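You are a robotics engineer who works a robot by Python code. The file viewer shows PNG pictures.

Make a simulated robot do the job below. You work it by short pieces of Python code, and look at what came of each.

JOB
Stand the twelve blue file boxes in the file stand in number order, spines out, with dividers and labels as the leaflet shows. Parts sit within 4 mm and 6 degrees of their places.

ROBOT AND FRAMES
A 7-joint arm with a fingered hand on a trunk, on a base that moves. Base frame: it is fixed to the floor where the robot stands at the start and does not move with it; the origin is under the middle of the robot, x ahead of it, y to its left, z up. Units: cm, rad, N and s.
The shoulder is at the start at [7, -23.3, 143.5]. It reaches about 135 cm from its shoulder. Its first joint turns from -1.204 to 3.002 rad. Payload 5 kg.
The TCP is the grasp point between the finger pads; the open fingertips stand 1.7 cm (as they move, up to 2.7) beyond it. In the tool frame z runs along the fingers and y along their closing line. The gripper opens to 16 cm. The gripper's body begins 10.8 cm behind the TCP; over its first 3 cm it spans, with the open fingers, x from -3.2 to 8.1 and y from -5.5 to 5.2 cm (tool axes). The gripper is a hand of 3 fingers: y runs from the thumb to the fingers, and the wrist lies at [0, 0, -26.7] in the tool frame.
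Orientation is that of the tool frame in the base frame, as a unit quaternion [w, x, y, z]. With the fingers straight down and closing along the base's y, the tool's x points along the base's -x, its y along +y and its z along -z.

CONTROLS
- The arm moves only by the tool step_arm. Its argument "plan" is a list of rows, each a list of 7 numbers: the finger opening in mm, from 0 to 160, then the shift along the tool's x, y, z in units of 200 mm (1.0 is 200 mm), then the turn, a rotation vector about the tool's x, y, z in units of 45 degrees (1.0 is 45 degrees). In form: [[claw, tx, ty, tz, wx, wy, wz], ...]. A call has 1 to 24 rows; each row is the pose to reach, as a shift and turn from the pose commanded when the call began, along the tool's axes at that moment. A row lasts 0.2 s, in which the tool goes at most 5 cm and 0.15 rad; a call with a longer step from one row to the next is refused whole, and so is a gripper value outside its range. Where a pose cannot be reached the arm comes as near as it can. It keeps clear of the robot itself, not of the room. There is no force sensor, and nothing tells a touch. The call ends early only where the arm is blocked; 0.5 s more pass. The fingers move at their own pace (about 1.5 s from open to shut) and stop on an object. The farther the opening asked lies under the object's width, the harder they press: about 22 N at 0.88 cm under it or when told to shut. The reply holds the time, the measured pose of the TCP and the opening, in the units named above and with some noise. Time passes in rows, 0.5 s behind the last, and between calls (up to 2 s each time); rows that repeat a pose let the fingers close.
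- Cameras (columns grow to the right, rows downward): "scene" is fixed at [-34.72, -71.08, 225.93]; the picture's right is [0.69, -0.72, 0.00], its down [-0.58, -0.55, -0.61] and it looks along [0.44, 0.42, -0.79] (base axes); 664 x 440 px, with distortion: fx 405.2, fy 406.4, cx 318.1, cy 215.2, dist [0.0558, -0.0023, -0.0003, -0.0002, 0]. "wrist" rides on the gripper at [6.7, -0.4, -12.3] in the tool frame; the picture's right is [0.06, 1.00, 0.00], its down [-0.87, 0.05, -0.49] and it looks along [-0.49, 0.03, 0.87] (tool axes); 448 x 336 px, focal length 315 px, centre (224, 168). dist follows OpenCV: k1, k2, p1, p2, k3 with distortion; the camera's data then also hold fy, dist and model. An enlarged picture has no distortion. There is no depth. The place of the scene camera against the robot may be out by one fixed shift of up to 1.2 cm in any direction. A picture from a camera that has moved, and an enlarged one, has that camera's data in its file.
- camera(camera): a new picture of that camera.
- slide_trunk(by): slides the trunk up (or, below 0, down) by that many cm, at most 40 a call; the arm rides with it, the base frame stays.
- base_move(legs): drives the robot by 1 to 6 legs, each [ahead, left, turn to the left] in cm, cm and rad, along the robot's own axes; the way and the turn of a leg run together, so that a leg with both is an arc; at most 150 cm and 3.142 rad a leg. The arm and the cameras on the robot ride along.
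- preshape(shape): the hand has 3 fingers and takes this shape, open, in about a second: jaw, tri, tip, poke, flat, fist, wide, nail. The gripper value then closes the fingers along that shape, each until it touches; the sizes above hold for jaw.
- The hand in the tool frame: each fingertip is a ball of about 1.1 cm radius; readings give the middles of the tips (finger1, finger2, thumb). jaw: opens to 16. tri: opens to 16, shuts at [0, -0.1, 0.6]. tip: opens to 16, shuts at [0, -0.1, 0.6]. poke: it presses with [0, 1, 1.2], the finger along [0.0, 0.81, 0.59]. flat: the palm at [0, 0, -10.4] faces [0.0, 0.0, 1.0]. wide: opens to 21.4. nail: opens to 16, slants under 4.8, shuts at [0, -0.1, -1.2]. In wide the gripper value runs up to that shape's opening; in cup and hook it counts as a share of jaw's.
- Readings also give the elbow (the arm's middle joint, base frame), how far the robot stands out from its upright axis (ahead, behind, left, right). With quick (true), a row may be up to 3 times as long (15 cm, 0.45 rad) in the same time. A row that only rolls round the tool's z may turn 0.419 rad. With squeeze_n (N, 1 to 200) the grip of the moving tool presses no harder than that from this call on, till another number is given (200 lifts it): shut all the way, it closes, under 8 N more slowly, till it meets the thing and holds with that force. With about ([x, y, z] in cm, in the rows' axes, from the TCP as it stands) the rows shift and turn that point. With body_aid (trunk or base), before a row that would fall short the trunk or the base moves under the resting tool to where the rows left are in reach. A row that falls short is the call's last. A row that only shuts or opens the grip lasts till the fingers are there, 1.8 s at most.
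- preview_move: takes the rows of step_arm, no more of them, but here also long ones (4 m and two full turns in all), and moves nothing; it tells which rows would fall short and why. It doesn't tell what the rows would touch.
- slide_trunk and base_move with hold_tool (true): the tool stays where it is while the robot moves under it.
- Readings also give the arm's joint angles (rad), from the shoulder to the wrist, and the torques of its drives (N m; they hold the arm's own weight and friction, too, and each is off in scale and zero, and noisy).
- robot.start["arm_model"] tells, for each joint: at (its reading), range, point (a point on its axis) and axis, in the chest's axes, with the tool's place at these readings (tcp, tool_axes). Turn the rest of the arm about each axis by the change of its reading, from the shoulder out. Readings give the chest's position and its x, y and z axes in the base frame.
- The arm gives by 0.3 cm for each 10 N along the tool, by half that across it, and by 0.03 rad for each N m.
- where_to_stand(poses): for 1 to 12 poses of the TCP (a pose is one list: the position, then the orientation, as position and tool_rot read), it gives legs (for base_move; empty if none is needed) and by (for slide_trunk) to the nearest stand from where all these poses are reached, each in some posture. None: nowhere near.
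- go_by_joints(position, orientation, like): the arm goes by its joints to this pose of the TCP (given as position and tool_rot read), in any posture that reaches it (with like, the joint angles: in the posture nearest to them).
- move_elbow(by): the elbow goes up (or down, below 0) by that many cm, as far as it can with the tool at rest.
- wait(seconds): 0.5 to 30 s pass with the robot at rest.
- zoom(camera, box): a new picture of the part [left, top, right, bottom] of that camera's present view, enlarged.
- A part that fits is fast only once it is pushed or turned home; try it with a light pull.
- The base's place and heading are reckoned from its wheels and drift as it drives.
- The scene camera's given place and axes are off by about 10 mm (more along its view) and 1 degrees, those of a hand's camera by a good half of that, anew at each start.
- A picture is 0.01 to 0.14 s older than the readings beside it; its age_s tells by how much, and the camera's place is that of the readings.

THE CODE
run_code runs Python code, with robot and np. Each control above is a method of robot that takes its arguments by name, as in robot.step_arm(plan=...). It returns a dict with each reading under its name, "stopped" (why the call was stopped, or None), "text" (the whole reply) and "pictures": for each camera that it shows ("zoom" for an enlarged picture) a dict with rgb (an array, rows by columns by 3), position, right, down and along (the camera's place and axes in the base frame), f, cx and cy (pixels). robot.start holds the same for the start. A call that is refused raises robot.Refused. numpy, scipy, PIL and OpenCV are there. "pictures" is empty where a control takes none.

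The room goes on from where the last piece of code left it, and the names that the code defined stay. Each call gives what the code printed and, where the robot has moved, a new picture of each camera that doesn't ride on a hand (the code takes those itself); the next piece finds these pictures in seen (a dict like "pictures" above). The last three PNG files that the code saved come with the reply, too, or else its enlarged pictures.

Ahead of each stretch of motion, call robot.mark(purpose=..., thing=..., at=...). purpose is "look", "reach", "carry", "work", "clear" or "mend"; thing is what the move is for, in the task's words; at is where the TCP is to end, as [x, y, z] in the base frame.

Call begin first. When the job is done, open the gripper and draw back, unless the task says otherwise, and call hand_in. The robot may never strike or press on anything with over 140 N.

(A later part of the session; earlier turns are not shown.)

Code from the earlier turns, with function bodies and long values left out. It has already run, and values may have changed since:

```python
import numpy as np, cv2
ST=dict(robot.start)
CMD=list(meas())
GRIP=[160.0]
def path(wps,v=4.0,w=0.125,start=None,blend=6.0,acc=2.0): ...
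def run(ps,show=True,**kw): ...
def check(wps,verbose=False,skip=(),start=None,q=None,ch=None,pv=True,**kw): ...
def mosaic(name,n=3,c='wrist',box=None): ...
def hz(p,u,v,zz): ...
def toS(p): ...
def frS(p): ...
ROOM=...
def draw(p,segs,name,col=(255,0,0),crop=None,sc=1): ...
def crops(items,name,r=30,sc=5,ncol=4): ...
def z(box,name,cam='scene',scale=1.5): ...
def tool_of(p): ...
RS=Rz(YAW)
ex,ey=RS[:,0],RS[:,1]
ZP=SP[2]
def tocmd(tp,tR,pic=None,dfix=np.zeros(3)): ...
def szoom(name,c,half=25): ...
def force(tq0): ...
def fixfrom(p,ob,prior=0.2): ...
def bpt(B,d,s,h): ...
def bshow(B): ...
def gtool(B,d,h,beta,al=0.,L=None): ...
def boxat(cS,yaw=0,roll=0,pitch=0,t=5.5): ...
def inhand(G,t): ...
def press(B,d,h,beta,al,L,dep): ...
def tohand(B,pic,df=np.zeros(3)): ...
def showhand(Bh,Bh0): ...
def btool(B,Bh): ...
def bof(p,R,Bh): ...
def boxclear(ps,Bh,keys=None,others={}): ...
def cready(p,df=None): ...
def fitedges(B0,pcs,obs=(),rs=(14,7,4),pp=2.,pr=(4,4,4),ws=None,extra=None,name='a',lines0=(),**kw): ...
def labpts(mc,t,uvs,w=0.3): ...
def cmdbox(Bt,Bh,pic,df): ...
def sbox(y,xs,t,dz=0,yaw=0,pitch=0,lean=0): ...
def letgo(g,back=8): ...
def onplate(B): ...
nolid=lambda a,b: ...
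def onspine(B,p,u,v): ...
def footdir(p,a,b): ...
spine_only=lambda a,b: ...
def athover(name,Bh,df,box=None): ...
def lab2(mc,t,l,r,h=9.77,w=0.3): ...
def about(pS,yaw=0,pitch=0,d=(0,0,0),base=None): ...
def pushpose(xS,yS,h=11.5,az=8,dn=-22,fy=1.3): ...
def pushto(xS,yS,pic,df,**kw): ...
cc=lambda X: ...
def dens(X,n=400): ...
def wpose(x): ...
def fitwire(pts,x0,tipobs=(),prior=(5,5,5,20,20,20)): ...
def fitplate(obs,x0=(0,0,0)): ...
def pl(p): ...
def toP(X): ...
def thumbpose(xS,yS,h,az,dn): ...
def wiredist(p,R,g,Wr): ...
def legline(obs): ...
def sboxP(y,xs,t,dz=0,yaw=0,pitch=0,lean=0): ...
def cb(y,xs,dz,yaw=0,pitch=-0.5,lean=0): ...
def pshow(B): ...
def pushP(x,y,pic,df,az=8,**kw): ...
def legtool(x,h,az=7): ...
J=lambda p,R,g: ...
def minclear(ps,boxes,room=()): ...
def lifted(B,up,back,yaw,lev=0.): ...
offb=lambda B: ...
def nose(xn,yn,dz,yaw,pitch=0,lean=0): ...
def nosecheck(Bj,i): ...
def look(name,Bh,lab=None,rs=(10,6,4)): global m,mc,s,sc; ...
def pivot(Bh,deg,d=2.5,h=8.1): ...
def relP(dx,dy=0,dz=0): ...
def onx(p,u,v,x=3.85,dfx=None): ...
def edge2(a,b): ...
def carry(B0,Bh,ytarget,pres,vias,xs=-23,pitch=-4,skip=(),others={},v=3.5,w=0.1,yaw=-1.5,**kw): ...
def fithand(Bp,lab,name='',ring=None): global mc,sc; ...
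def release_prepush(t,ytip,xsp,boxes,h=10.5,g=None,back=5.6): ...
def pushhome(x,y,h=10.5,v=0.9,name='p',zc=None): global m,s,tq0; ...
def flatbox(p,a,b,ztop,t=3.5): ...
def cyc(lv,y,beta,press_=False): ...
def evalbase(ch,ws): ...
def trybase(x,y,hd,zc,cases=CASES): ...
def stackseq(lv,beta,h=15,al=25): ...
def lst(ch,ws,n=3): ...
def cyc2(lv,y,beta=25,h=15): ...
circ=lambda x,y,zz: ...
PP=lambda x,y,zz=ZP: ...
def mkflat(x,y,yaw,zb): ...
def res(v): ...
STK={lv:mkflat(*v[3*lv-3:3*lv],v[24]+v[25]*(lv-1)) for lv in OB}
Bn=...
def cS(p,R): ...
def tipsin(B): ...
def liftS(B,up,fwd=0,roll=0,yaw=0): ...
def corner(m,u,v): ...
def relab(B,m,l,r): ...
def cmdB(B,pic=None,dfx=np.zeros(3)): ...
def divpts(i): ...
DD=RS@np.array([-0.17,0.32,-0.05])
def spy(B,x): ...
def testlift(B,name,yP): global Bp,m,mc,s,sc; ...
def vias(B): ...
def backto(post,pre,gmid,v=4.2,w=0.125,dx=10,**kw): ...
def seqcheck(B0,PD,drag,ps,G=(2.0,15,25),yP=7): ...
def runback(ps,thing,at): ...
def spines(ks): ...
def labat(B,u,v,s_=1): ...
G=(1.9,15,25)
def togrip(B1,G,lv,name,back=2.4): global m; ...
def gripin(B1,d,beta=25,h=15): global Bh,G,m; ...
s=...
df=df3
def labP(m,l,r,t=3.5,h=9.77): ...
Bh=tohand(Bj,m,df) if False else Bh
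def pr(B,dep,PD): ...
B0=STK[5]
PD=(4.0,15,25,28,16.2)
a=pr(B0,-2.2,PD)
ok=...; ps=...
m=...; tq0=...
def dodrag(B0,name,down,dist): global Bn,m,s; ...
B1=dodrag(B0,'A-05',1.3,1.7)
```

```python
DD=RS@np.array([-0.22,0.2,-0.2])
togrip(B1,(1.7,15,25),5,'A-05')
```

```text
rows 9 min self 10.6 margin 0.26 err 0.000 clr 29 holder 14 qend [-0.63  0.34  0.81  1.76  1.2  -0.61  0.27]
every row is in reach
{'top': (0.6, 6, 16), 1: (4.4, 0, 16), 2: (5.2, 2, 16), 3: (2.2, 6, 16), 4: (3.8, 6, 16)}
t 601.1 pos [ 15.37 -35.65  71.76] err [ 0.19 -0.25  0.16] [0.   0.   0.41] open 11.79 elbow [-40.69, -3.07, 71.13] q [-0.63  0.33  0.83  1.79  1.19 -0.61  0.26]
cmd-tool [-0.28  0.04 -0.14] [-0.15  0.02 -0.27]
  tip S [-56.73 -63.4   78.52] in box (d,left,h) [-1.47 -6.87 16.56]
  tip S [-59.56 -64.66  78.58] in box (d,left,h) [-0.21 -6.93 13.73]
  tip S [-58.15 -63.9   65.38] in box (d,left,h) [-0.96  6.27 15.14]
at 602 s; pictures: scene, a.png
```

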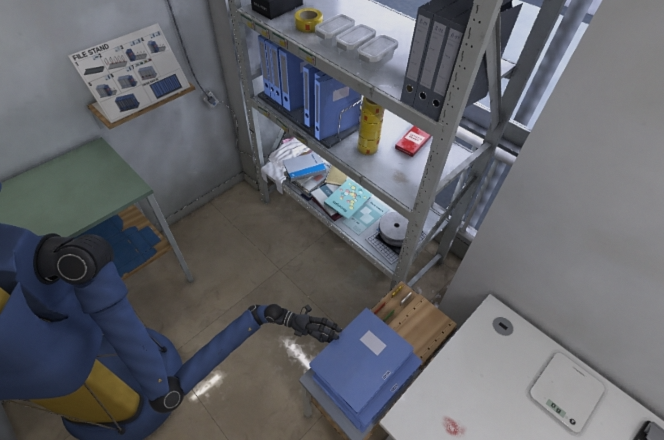

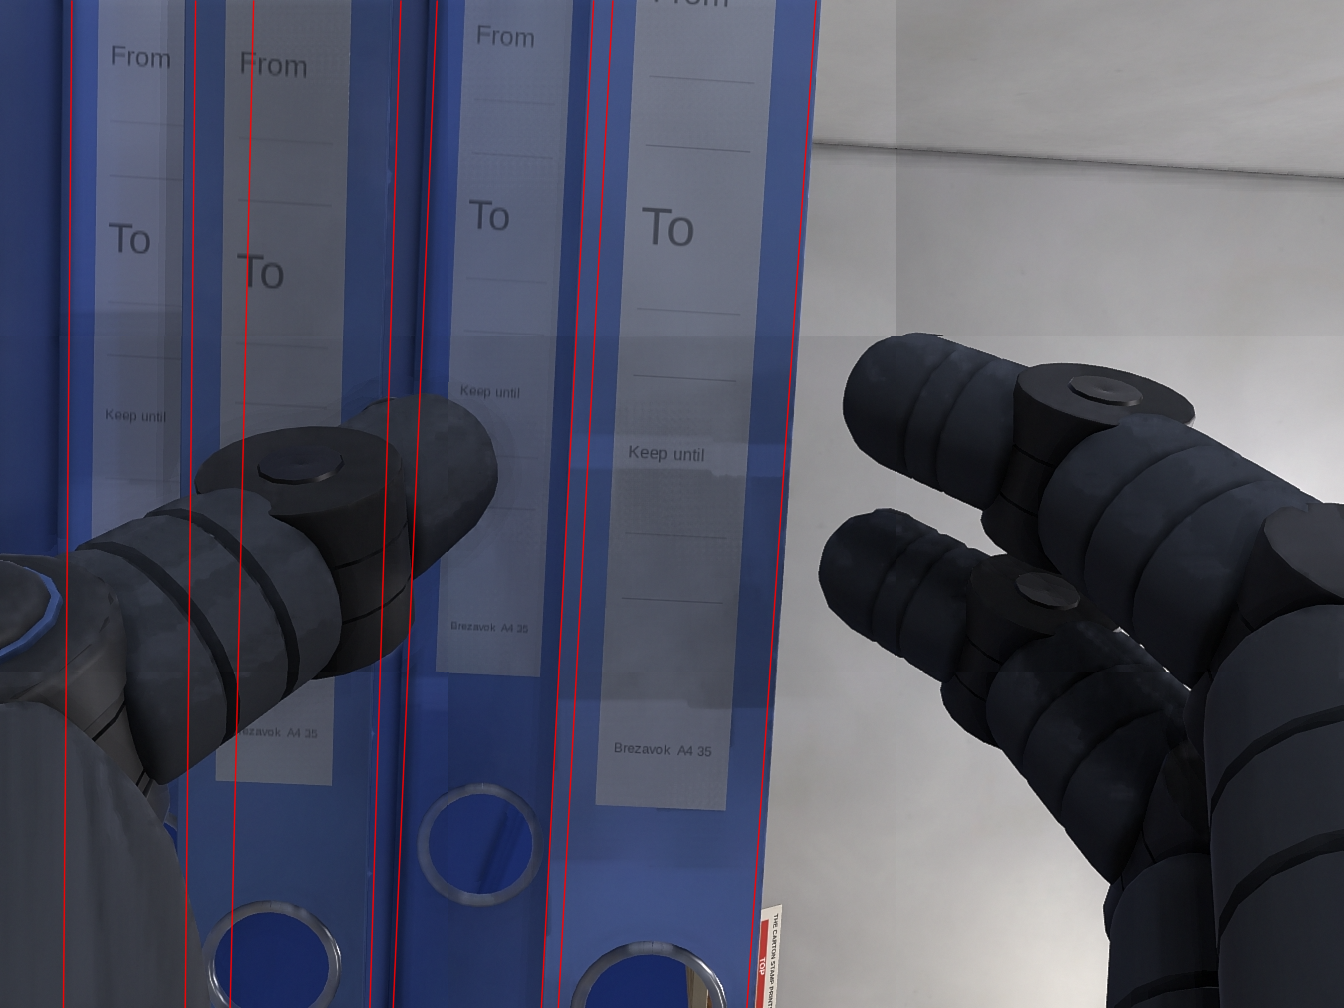

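```python
B1=relab(B1,m,(596,804),(726,810));STK[4]=relab(STK[4],m,(436,671),(539,676));STK[3]=relab(STK[3],m,(216,780),(332,785))
ov=spy(B1,-58)-spy(STK[4],-58);print('overhang',ov)
def gripin(B1,d,beta=25,h=15,up=0.25):
    global m,Bh,G
    G=(d,h,beta);gp,gR=gtool(B1,*G);gp=gp+[0,0,up];w=tocmd(gp,gR,m);g=GRIP[0]
    run(path([(CMD[0]*0.6+w[0]*0.4+[0,0,0.6*(w[0][2]-CMD[0][2])],w[1],g),w+(g,)],v=1.3,blend=0.4)+[w+(0.,)]);m=mosaic('a');tipsin(B1);print(ST['opening'],ST['fingertips'])
    Bh=tohand(B1,m);showhand(Bh,inhand(G,3.5))
zz=z([0,0,448,336],'b',cam='wrist',scale=1)
gripin(B1,min(ov-1.6,1.65))
```

```text
res [ 0.   0.1 -0.  -0.1] sd [0.03 0.08 0.01] [0.05 0.05 0.05]
  flat: spine corner (cover) [-73.45 -64.58  73.46] open corner [-73.43 -88.23  73.46] centre [-57.44 -76.39  71.71] yaw 0.0 rise d/h 0.0 0.0
res [ 0.  -0.2 -0.   0.2] sd [0.04 0.13 0.02] [0.05 0.05 0.05]
  flat: spine corner (cover) [-72.5  -68.67  69.9 ] open corner [-72.85 -92.32  69.9 ] centre [-56.68 -80.73  68.15] yaw -0.8 rise d/h -0.0 -0.0
res [ 0.  -0.3 -0.   0.3] sd [0.04 0.11 0.04] [0.05 0.05 0.05]
  flat: spine corner (cover) [-74.25 -67.12  66.32] open corner [-73.64 -90.76  66.32] centre [-57.95 -78.52  64.57] yaw 1.5 rise d/h -0.0 -0.0
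overhang 4.31382460273133
t 604.5 pos [ 15.04 -37.9   71.91] err [ 0.27 -0.32  0.09] [ 0.24 -0.09 -0.06] open 3.18 elbow [-40.97, -3.93, 71.7] q [-0.64  0.34  0.86  1.76  1.16 -0.62  0.3 ]
cmd-tool [-0.31  0.18 -0.08] [-0.25  0.1   0.  ]
  tip S [-57.02 -65.73  74.3 ] in box (d,left,h) [ 1.16 -2.6  16.44]
  tip S [-59.71 -67.1   74.43] in box (d,left,h) [ 2.53 -2.72 13.74]
  tip S [-58.41 -66.22  69.01] in box (d,left,h) [ 1.65  2.7  15.04]
3.18 [[1.54, 2.41, 0.57], [-1.48, 2.54, 0.69], [0.06, -2.88, 0.44]]
  in hand: turn about box axes (d,left,up) [-0.07 -0.27 -0.11] TCP in box [ 1.28 -0.18 14.8 ]
at 605 s; pictures: scene, b.png, a.png
```

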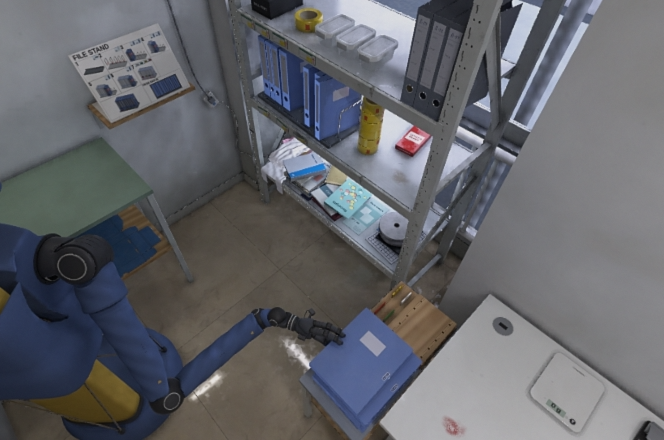

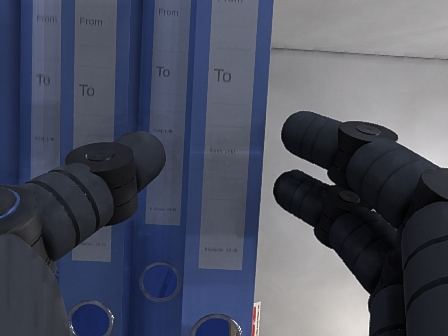

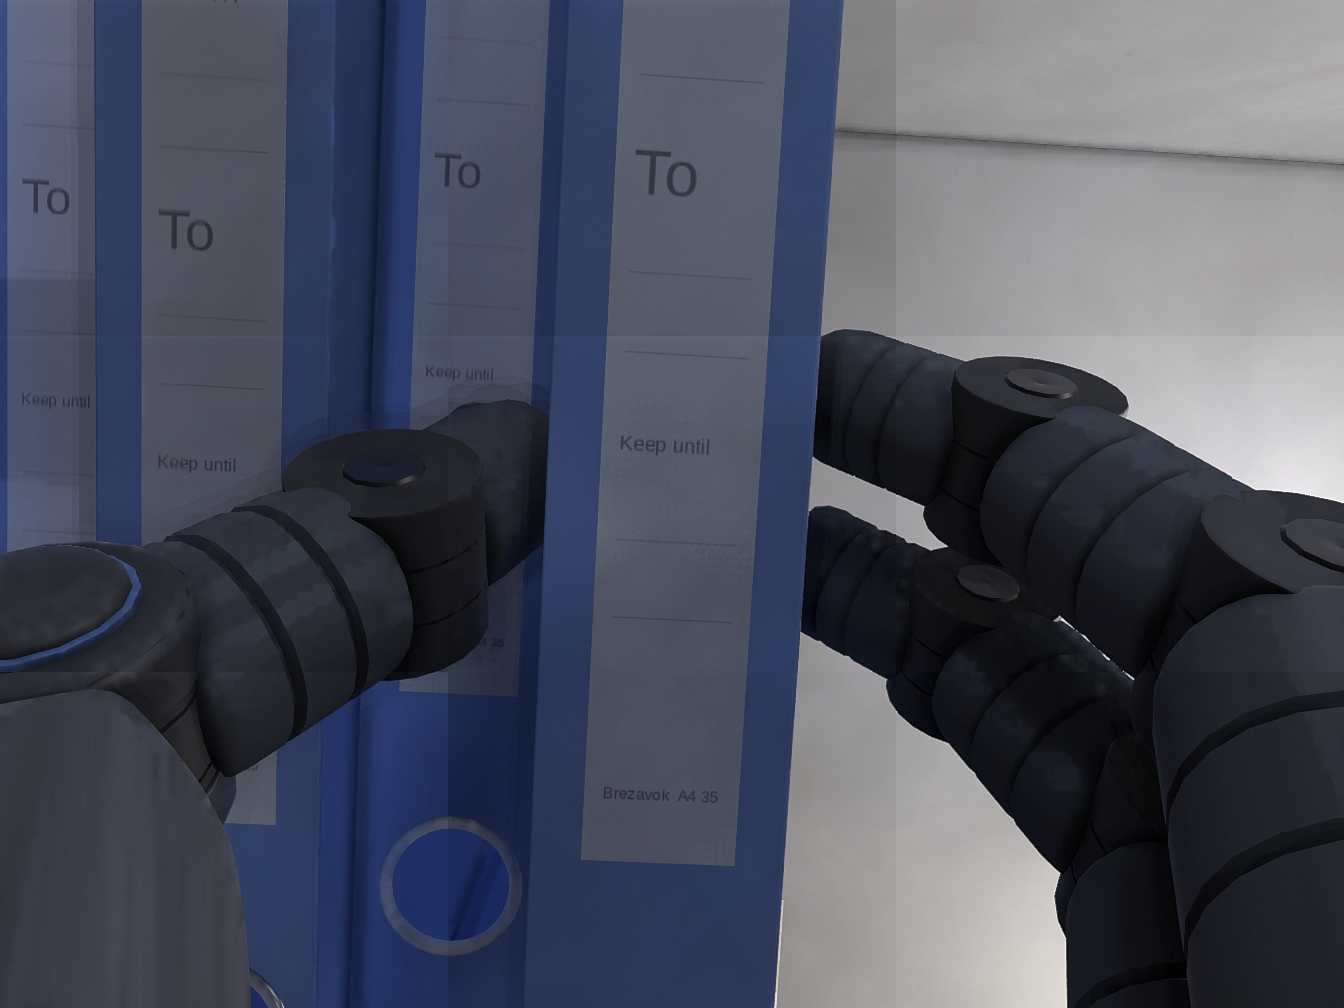

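```python
ROOM['stack']=([-74.5,-94,0],[-40.4,-66.5,70.1])
ps,ok=carry(B1,Bh,30.3,[liftS(B1,3.2,1,-4),liftS(B1,7,6,-4)],[boxat([-38,-36,92],-36,50,t=3.5)],xs=-23.5,pitch=-6.3,yaw=-1.5,v=3.6,w=0.1,qgoal=np.array([0.4,0.4,0.1,1.75,0.6,-0.15,1.45]),wg=0.3)
robot.mark(purpose='carry',thing='file box A-05',at=list(map(float,btool(sboxP(31.5,0.5,3.5),Bh)[0])))
if ok:
    run(ps);print(ST['fingertips']);Bh=pivot(Bh,6.7,1.7,15);m,s,Bp=athover('h05',Bh,df)
```

```text
cost 2.3 margin 0.16 self 11.7 clr 2.8 err 0.0 qend [ 0.48  0.38 -0.06  1.67  0.8  -0.13  1.43]
  via [-41. -10. 102.] az -21 dn -26 y_z 0.57
rows 34 min self 11.6 margin 0.18 err 0.000 clr 13 stack 14 qend [ 0.48  0.37 -0.05  1.67  0.79 -0.12  1.42]
every row is in reach
[(3.1, 'upper', 31), (3.7, 'b1', 31), (4.2, 'plate', 28), (4.5, 'mid', 27), (4.6, 'b08', 29)]
t 613.0 pos [ 58.72  55.51 109.52] err [-0.11 -0.08  0.09] [-0.39  0.16  0.05] open 3.08 elbow [-0.52, 37.17, 68.84] q [ 0.47  0.28  0.05  1.71  0.68 -0.09  1.33]
[[1.48, 2.4, 0.55], [-1.49, 2.3, 0.61], [-0.03, -2.78, 0.44]]
  upright: spine foot [-24.71  30.51  94.92] back foot [-1.09 29.25 94.76] yaw -3.05 nose-down 0.38 lean-left 0.43
at 613 s; pictures: scene, h05.png, zA.png
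```

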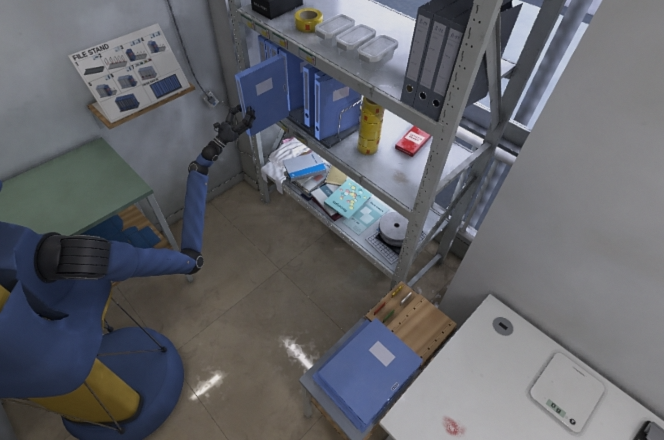

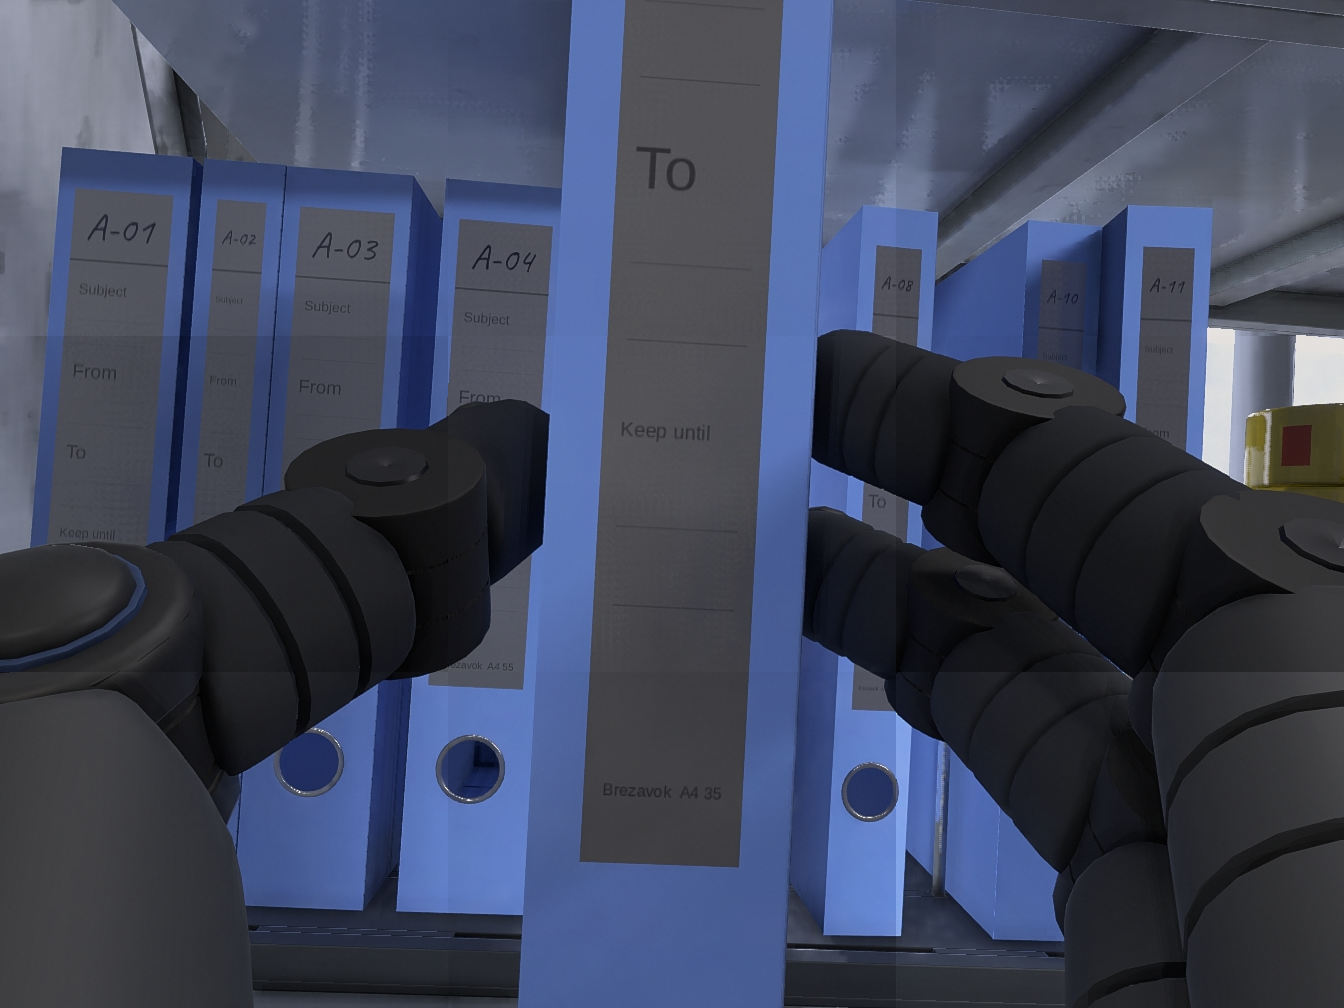

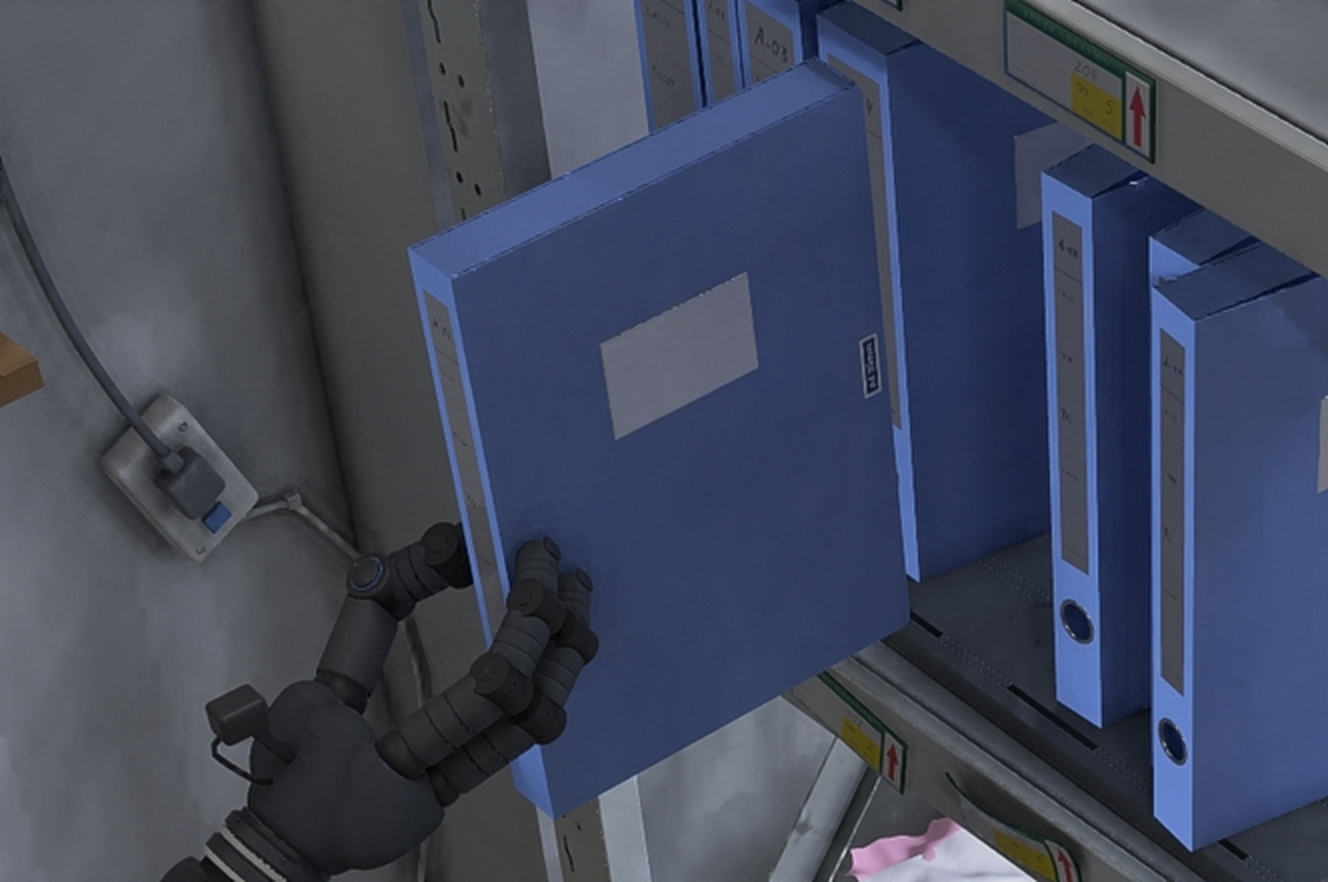

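```python
ob=[(PP(7.9,13.5),938,895),(PP(1.5,19.5-3.57),932,950),(PP(1.5,32.52+3.57),455,934),(PP(1.5,47.55-3.57),256,928),(PP(1.5,7.5+3.57),1056,954)]
crops([(m,u,v) for X,u,v in ob],'c',ncol=5)
df=fixfrom(m,ob,prior=0.5);Bp=bof(tool_of(m)[0]+df,tool_of(m)[1],Bh)
Bj=fithand(Bp,(corner(m,580,861),corner(m,739,867)),'');Bh2=tohand(Bj,m,df);showhand(Bh2,Bh)
for f in ST['fingertips']:print(Bh2[1].T@(f-Bh2[0]))
for n,u,v,x in(('01 top',63,148,3.85),('',193,157,3.85),('02',204,160,3.85),('03',287,167,3.85),('',413,176,3.85),('03 foot',362,909,3.85),('04',447,180,3.85),('04 foot',397,911,3.85),('08',863,207,2.9),('',937,212,2.9),('10',1029,221,3.3),('10 foot',993,939,3.3),('11',1129,206,0.4),('',1212,209,0.4)):print(n,onx(m,u,v,x))
```

```text
fix [ 0.14 -0.26 -0.08] [ 2.9 -0.8  5.3  1.1 -1.2 -0.2 -0.  -1.3 -6.6  1.1]
edges 14 within 2px 14 pts [-0.6 -0.   0.2  0. ] sd [0.28 0.04 0.04] [0.18 1.11 1.6 ]
  upright: spine foot [-24.34  30.56  94.78] back foot [-0.72 29.39 95.28] yaw -2.85 nose-down -1.22 lean-left 0.70
edges 98 within 2px 97 pts [] sd [0.13 0.18 0.15] [0.21 0.19 0.25]
  upright: spine foot [-24.52  30.6   94.83] back foot [-0.91 29.39 95.36] yaw -2.93 nose-down -1.29 lean-left -0.10
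edges 105 within 2px 99 pts [-0.6 -0.2  0.7  0.8] sd [0.06 0.04 0.03] [0.2  0.18 0.2 ]
  upright: spine foot [-24.49  30.7   94.82] back foot [-0.88 29.42 95.31] yaw -3.09 nose-down -1.18 lean-left -0.04
  plate frame: spine foot [-25.26  29.85  94.82] back foot [-1.62 29.22 95.31] yaw -1.52 nose-down -1.18 lean-left -0.04
  in hand: turn about box axes (d,left,up) [ 0.47 -1.56 -0.05] TCP in box [ 1.7  -0.11 14.65]
[ 1.44 -2.5  16.23]
[ 2.97 -2.41 13.68]
[ 2.08  2.68 14.83]
01 top [ 55.26 123.69]
 [ 49.83 123.78]
02 [ 49.36 123.69]
03 [ 45.84 123.69]
 [ 40.43 123.76]
03 foot [40.38 91.87]
04 [ 38.95 123.71]
04 foot [38.89 91.84]
08 [ 20.59 123.75]
 [ 17.25 123.81]
10 [ 12.87 123.9 ]
10 foot [12.77 91.81]
11 [  9.84 123.85]
 [  6.19 124.03]
at 613 s; pictures: c.png
```

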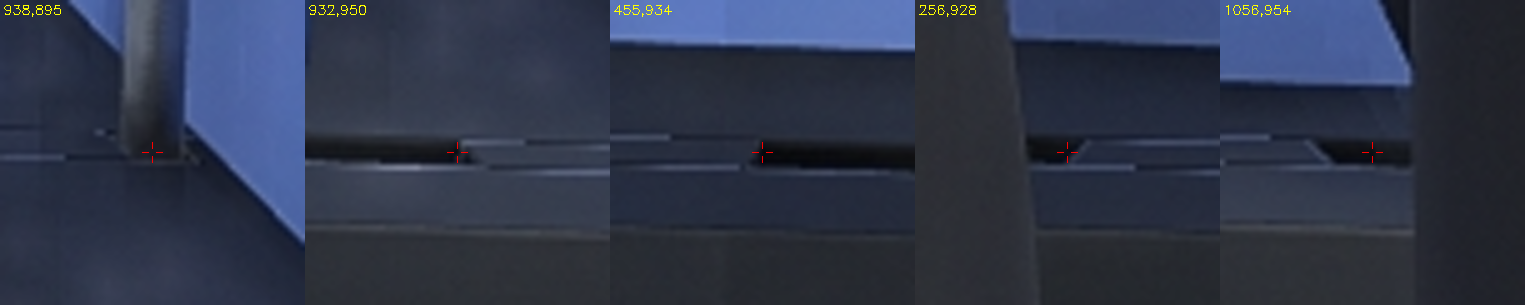

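```python
ob=[(PP(7.9,13.5),938,895),(PP(1.5,19.5-3.57),934,950),(PP(1.5,32.52+3.57),454,934),(PP(1.5,47.55-3.57),258,928),(PP(1.5,7.5+3.57),1046,954)]
dfo=df;df=fixfrom(m,ob,prior=0.5);Bp=bof(tool_of(m)[0]+df,tool_of(m)[1],Bh)
Bj=fithand(Bp,(corner(m,580,861),corner(m,739,867)),'');Bh=tohand(Bj,m,df)
for n,u,v,x in(('01 top',63,148,3.85),('',193,157,3.85),('02',204,160,3.85),('03',287,167,3.85),('',413,176,3.85),('03 foot',362,909,3.85),('04',447,180,3.85),('04 foot',397,911,3.85)):print(n,onx(m,u,v,x))
SK=('b1','plate','d2','d1','d3','d4','d5','b10','b08','b11')
wps=[nose(2,29.3,2.0,-1.5,-0.3)+(0,),nose(14,29.5,1.0,-2.5,-0.3)+(0,),nose(20,29.7,0.6,-3.2,-0.3)+(0,),nose(23.5,29.8,0.45,-3.6,-0.3)+(0,)]
ps,qe,ok=check(wps,v=2.2,w=0.06,blend=2,skip=SK)
off=df+tool_of(m)[0]-CMD[0]
print(boxclear([(p+off,R,g) for p,R,g in ps],Bh,keys=('d3','plate','upper','b08')));BX={'04':sboxP(36.3,3.85,5.5),'08':sboxP(18.7,2.9,3.5)};minclear([(p+off,R,31.) for p,R,g in ps],BX,('mid','plate'))
if ok:
    tq0=np.array(ST['joint torques']);run(ps);Bj=look('a',Bh)
```

```text
fix [-0.15 -0.28  0.05] [ 0.3 -0.5  0.2  1.   0.2 -0.2 -0.2 -1.2 -0.5  1. ]
edges 14 within 2px 14 pts [-0.6 -0.   0.2  0. ] sd [0.28 0.04 0.04] [0.18 1.11 1.6 ]
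  upright: spine foot [-24.63  30.55  94.9 ] back foot [-1.01 29.37 95.41] yaw -2.85 nose-down -1.22 lean-left 0.70
edges 98 within 2px 97 pts [] sd [0.13 0.18 0.15] [0.2  0.19 0.25]
  upright: spine foot [-24.61  30.49  94.93] back foot [-0.99 29.3  95.46] yaw -2.87 nose-down -1.27 lean-left -0.15
edges 108 within 2px 102 pts [-0.2 -0.2 -0.2  0.8] sd [0.06 0.04 0.03] [0.2  0.18 0.2 ]
  upright: spine foot [-24.54  30.66  94.86] back foot [-0.93 29.38 95.33] yaw -3.10 nose-down -1.14 lean-left -0.02
  plate frame: spine foot [-25.3   29.81  94.86] back foot [-1.66 29.18 95.33] yaw -1.53 nose-down -1.14 lean-left -0.02
01 top [ 55.4  123.92]
 [ 49.94 124.01]
02 [ 49.47 123.92]
03 [ 45.92 123.92]
 [ 40.47 123.99]
03 foot [40.42 91.88]
04 [ 38.98 123.94]
04 foot [38.93 91.85]
rows 14 min self 10.0 margin 0.68 err 0.000 clr 8 mid 14 qend [0.89 0.36 0.1  0.87 0.55 0.25 1.58]
every row is in reach
[(0.4, 'plate', 12), (1.6, 'd3', 6), (4.8, 'upper', 0), (6.4, 'b08', 7)]
{'04': (0.9, 13, 16), '08': (5.3, 13, 10), 'mid': (6.3, 13, 32), 'plate': (7.1, 13, 32)}
t 616.9 pos [ 84.15  53.9  106.98] err [-0.08 -0.23  0.01] [-0.13 -0.08 -0.32] open 3.08 elbow [13.07, 43.59, 84.26] q [0.87 0.35 0.11 0.92 0.55 0.24 1.55]
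  upright: spine foot [ 0.66 31.45 92.38] back foot [24.21 29.19 92.49] yaw -5.48 nose-down -0.25 lean-left -0.38
edges 56 within 2px 51 pts [] sd [0.09 0.08 0.08] [0.31 0.27 0.69]
  upright: spine foot [ 0.25 31.45 92.39] back foot [23.75 28.74 92.11] yaw -6.56 nose-down 0.67 lean-left -0.47
  plate frame: spine foot [-0.54 31.27 92.39] back foot [23.02 29.22 92.11] yaw -5.00 nose-down 0.67 lean-left -0.47
  right nose corner [array([22.87, 27.47, 92.1 ]), array([ 23.03,  27.33, 107.1 ])] left [array([23.17, 30.96, 92.13]), array([ 23.52,  30.67, 124.12])]
  in hand: turn about box axes (d,left,up) [ 0.09  0.92 -1.1 ] TCP in box [ 1.61 -0.01 14.77]
at 617 s; pictures: scene, a.png, zA.png
```

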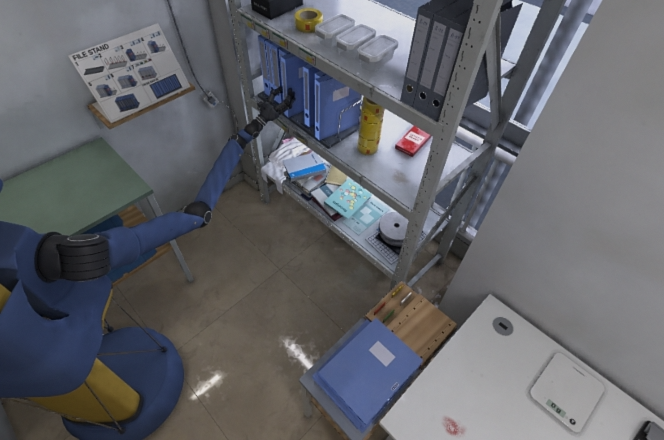

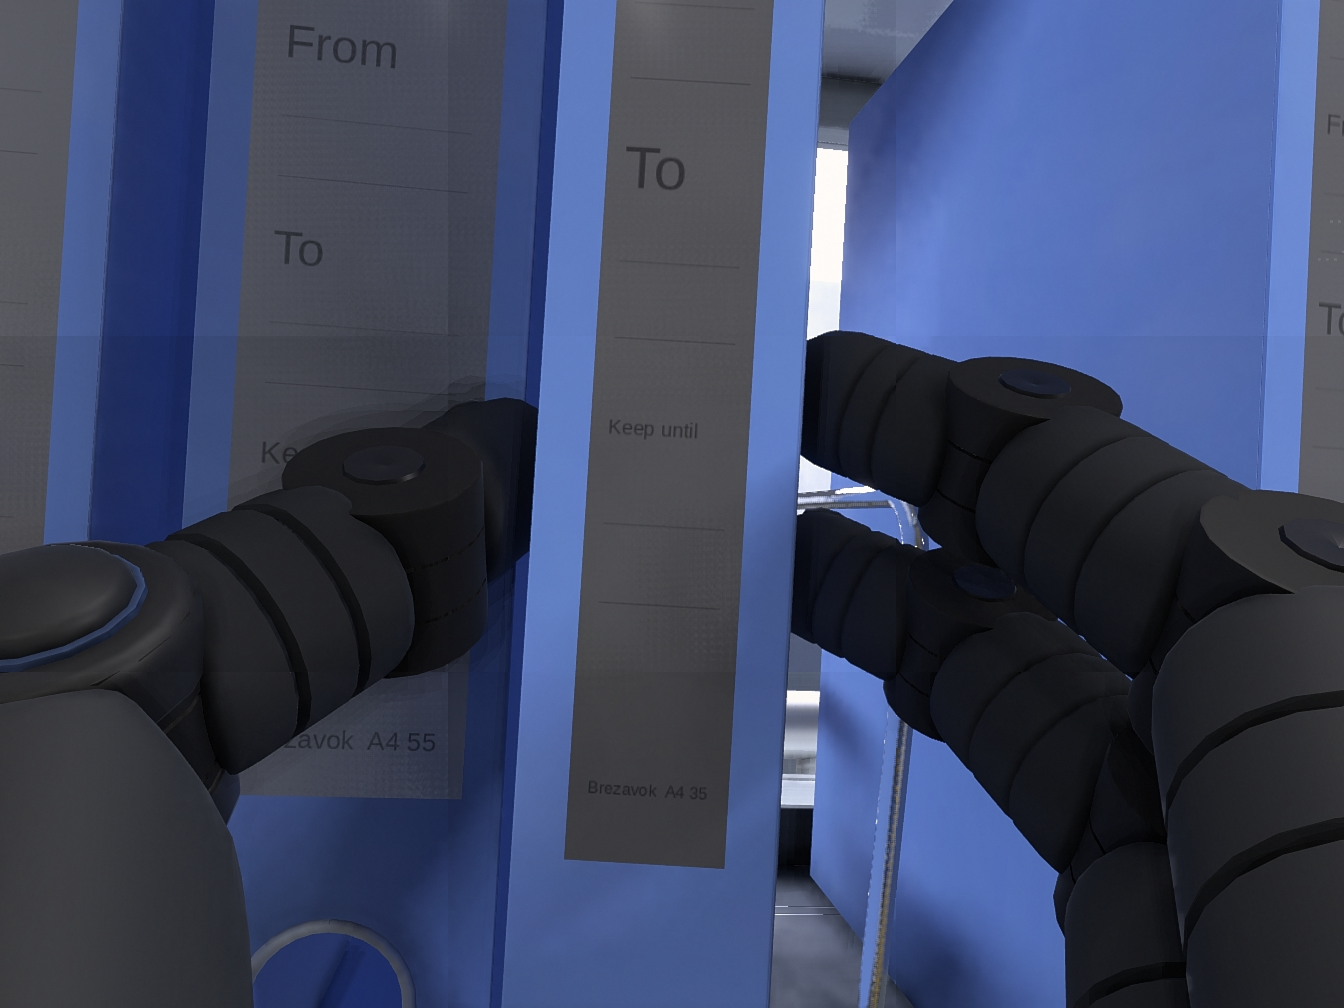

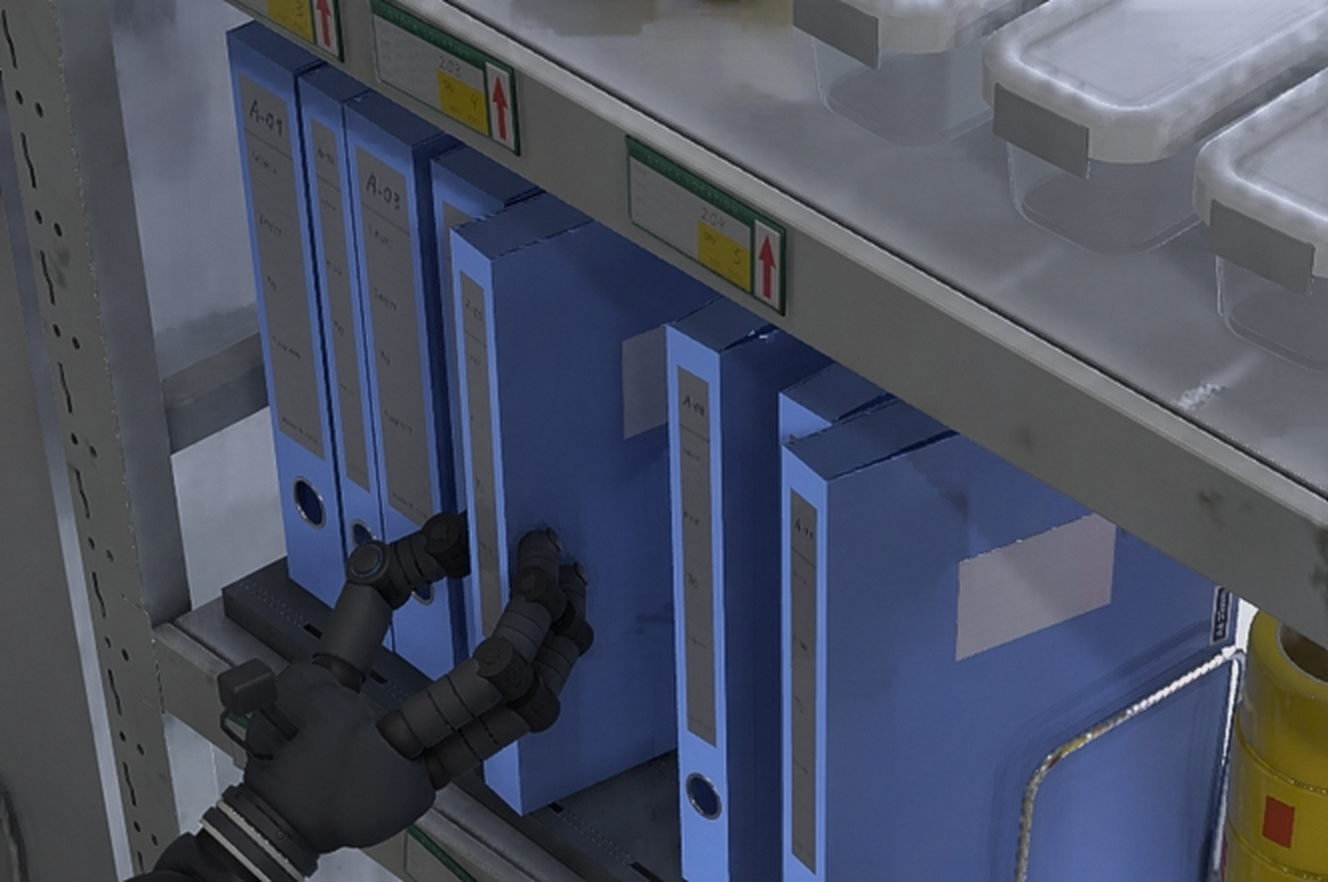

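```python
print('05',labP(m,(565,859),(724,868)))
pT,RT_=tool_of(m);print('thumb',toP(pT+df+RT_@ST['fingertips'][2]))
print('04 label corner',onx(m,*corner(m,461,799),3.85),'03 right edge',onx(m,90,540,3.85),'04 left',onx(m,181,528,3.85),'d3 leg',onx(m,877,1000,7.9),onx(m,900,730,7.9))
print(toP(hz(s,522,815,ZP+0.3)))
```

```text
05 (array([-0.13, 31.41,  0.4 ]), array([ 0.5,  3.3, -0.5, -3.2,  2.7]))
thumb [  1.8   33.73 107.33]
04 label corner [ 34.27 101.73] 03 right edge [ 40.58 105.86] 04 left [ 39.15 106.14] d3 leg [25.22 96.22] [ 25.03 102.28]
[-0.45 29.73 92.27]
at 617 s; pictures: none, as the robot has not moved
```

```python
tq0=np.array(ST['joint torques'])
run(path([relP(0.45,0.3,-0.1),relP(0.5,0.35,-0.5)],v=0.7,blend=0.3));print(force(tq0));m=mosaic('a')
BX={'04':sboxP(36.3,3.85,5.5),'08':sboxP(18.7,2.9,3.5),'03':sboxP(43,3.85,5.5),'05':sboxP(31.7,0.3,3.5,yaw=-5)}
ps,ok=release_prepush(3.5,31.75,0.3,BX,h=10.5,g=50);print(ok)
if ok:
    robot.mark(purpose='reach',thing='file box A-05',at=list(map(float,ps[-1][0])))
    run(ps);m=mosaic('b');s=szoom('zA',frS([10,30,ZP+12]),45);pT,RT_=tool_of(m)
    for f in ST['fingertips']:print(toP(pT+df+RT_@f))
```

```text
t 618.2 pos [ 84.67  54.2  106.68] err [-0.1  -0.22  0.21] [ 0.13 -0.26 -0.08] open 3.1 elbow [13.49, 44.14, 84.36] q [0.89 0.35 0.12 0.89 0.55 0.26 1.55]
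[ 4.14  0.39 -2.05]
rows 10 min self 12.6 margin 0.73 err 0.000 clr 15 b08 14 qend [ 0.7   0.37  0.13  1.2   0.38 -0.04  1.62]
every row is in reach
{'04': (1.6, 0, 16), '08': (5.4, 0, 10), '03': (4.2, 0, 18), '05': (0.7, 0, 16), 'mid': (6.4, 0, 32), 'plate': (7.4, 0, 32)}
True
t 621.6 pos [ 79.55  56.41 103.42] err [-0.   -0.14  0.1 ] [-0.08  0.03 -0.12] open 0.93 elbow [9.01, 38.2, 77.37] q [ 0.69  0.38  0.12  1.23  0.39 -0.06  1.62]
[ -3.45  31.46 104.93]
[ -2.31  31.78 102.27]
[ -3.47  34.54 103.55]
at 622 s; pictures: scene, a.png, b.png, zA.png
```

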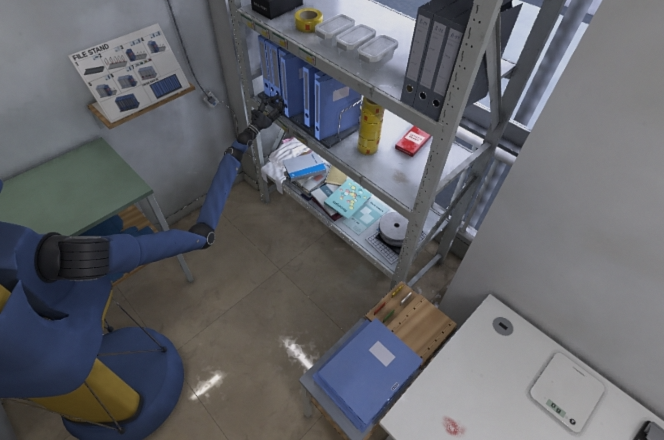

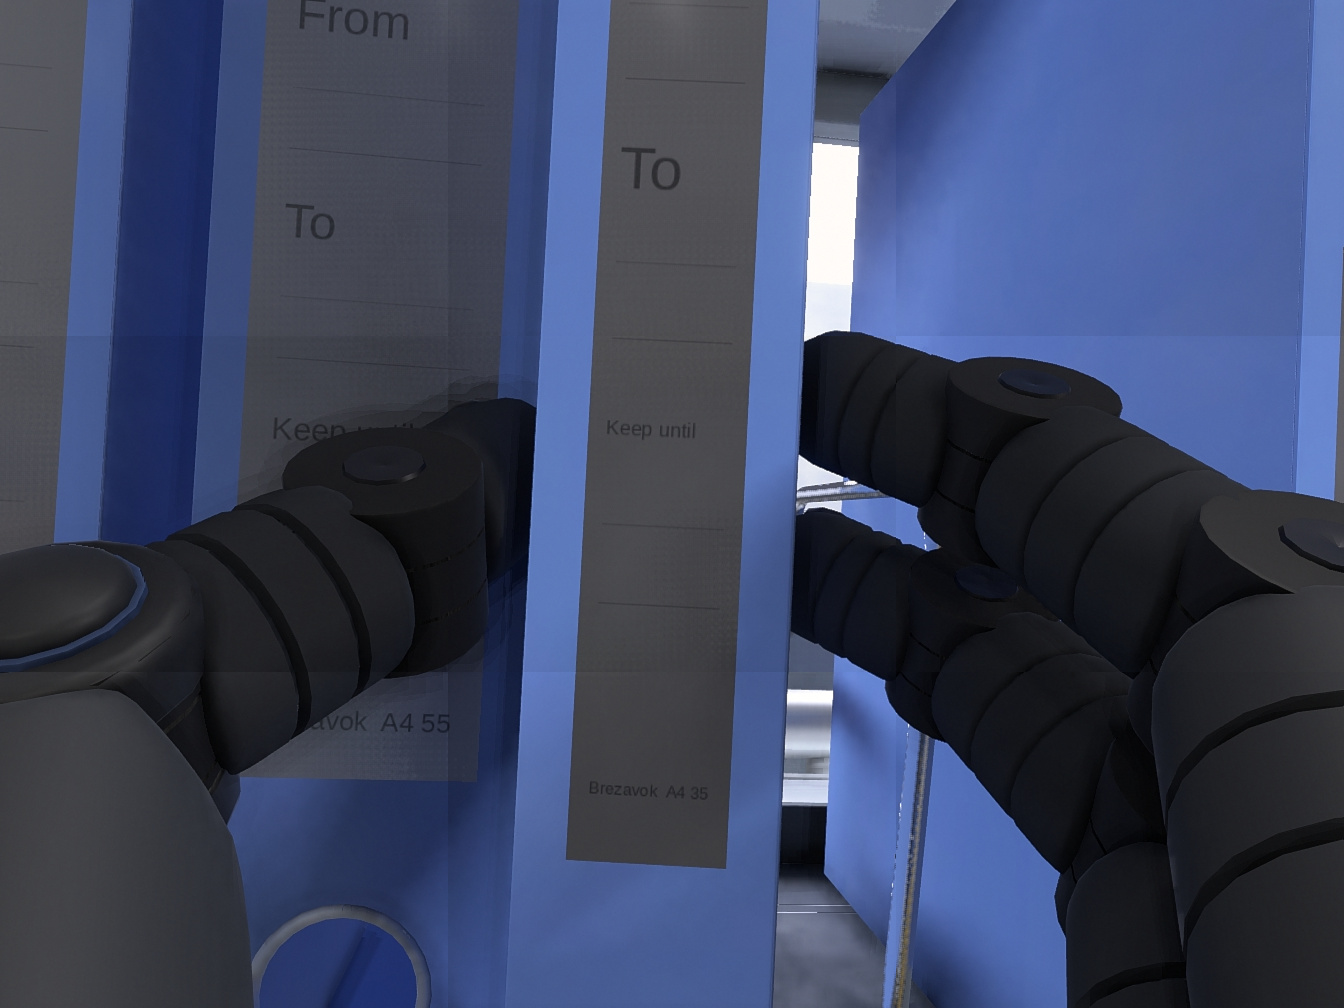

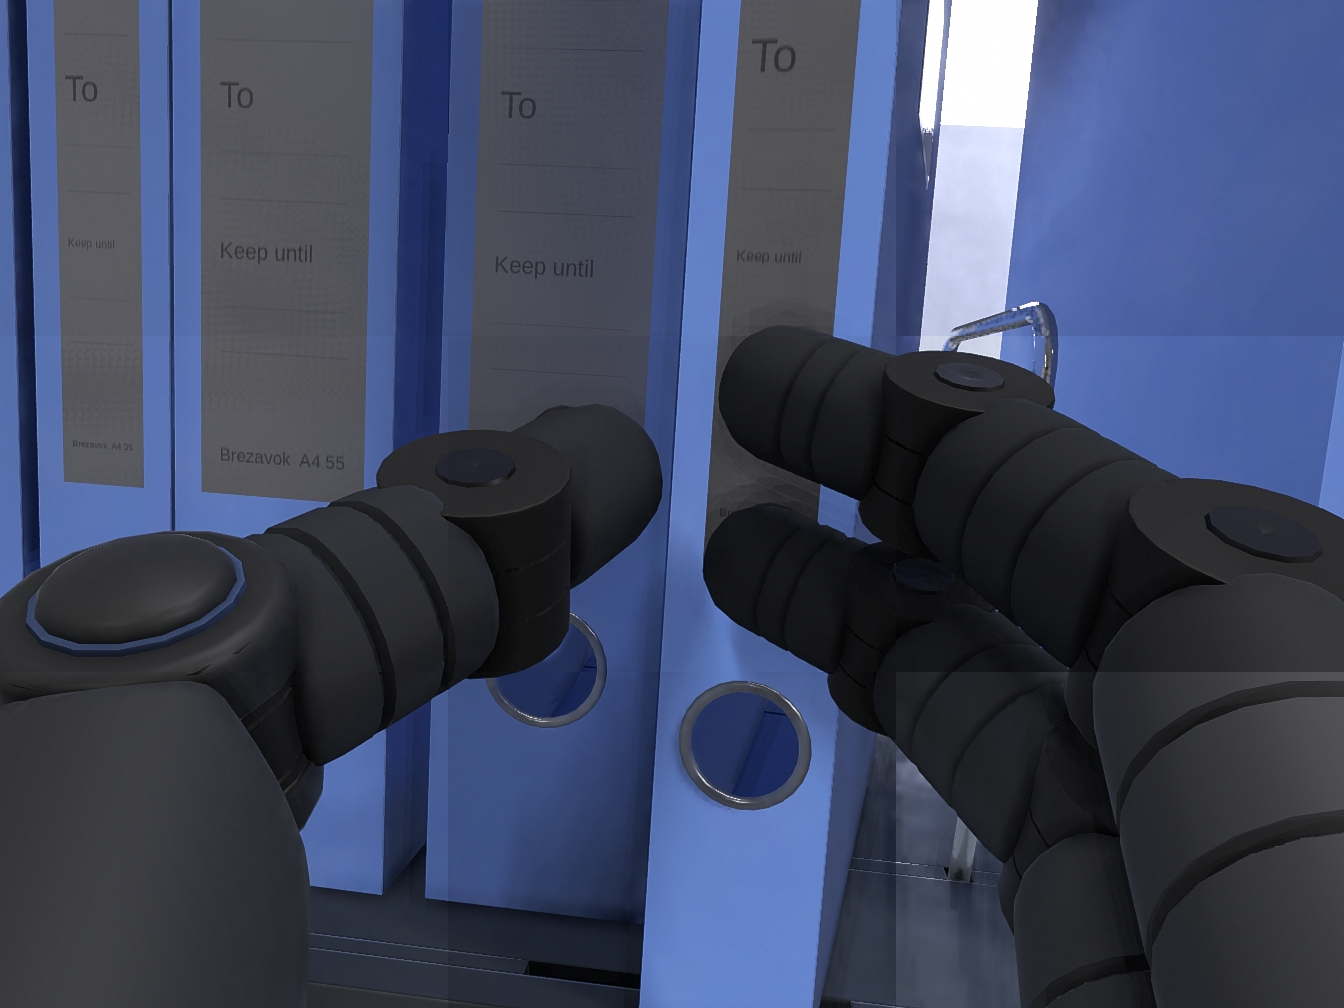

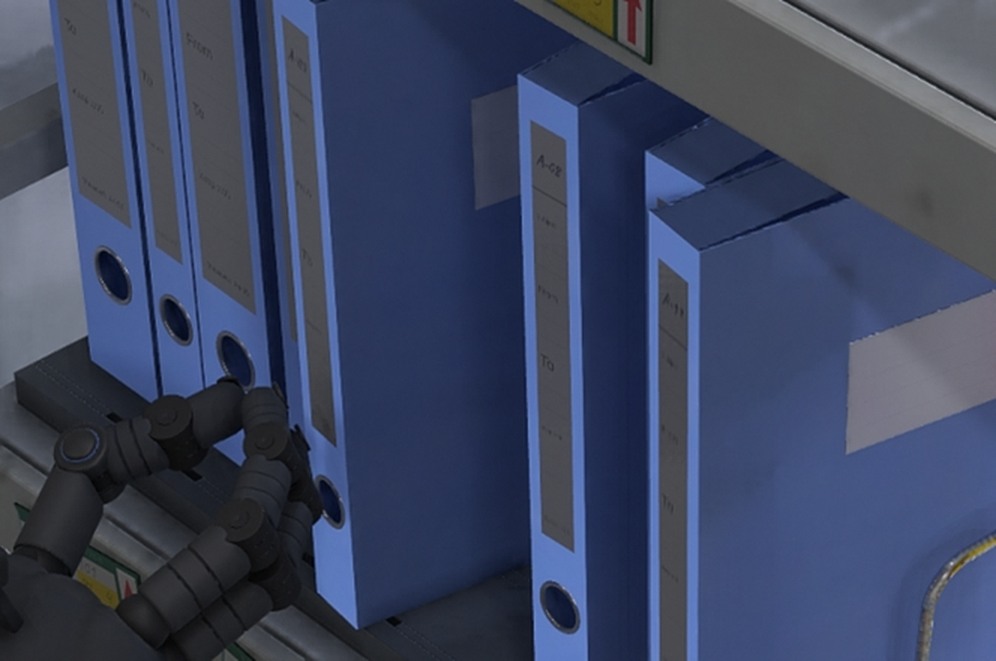

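```python
print('05 foot',toP(hz(s,358,628,ZP)),'04 foot L',toP(hz(m,425,898,ZP-df[2])+df),'03 foot R',toP(hz(m,384,894,ZP-df[2])+df),'d3',toP(hz(m,959,876,ZP-df[2])+df),'slot',toP(hz(m,529,968,ZP-df[2])+df))
pushhome(1.8,31.7,name='a')
```

```text
05 foot [-0.02 30.   91.97] 04 foot L [ 3.61 39.42 91.97] 03 foot R [ 3.57 40.45 91.97] d3 [ 7.75 25.69 91.97] slot [ 1.44 36.22 91.97]
rows 6 min self 13.0 margin 0.78 err 0.000 clr 10 mid 14 qend [0.75 0.4  0.12 1.1  0.36 0.   1.65]
every row is in reach
t 623.2 pos [ 82.44  55.89 103.58] err [-0.14 -0.07  0.01] [-0.26  0.29  0.05] open 0.5 elbow [10.47, 38.45, 79.2] q [ 0.74  0.4   0.12  1.14  0.36 -0.02  1.64]
[2.75 1.47 1.03] [[1.46, 1.34, 0.67], [-1.47, 1.19, 0.61], [0.02, -1.46, 0.51]]
tip [  0.54  31.77 102.72]
at 623 s; pictures: scene, a.png, zA.png
```

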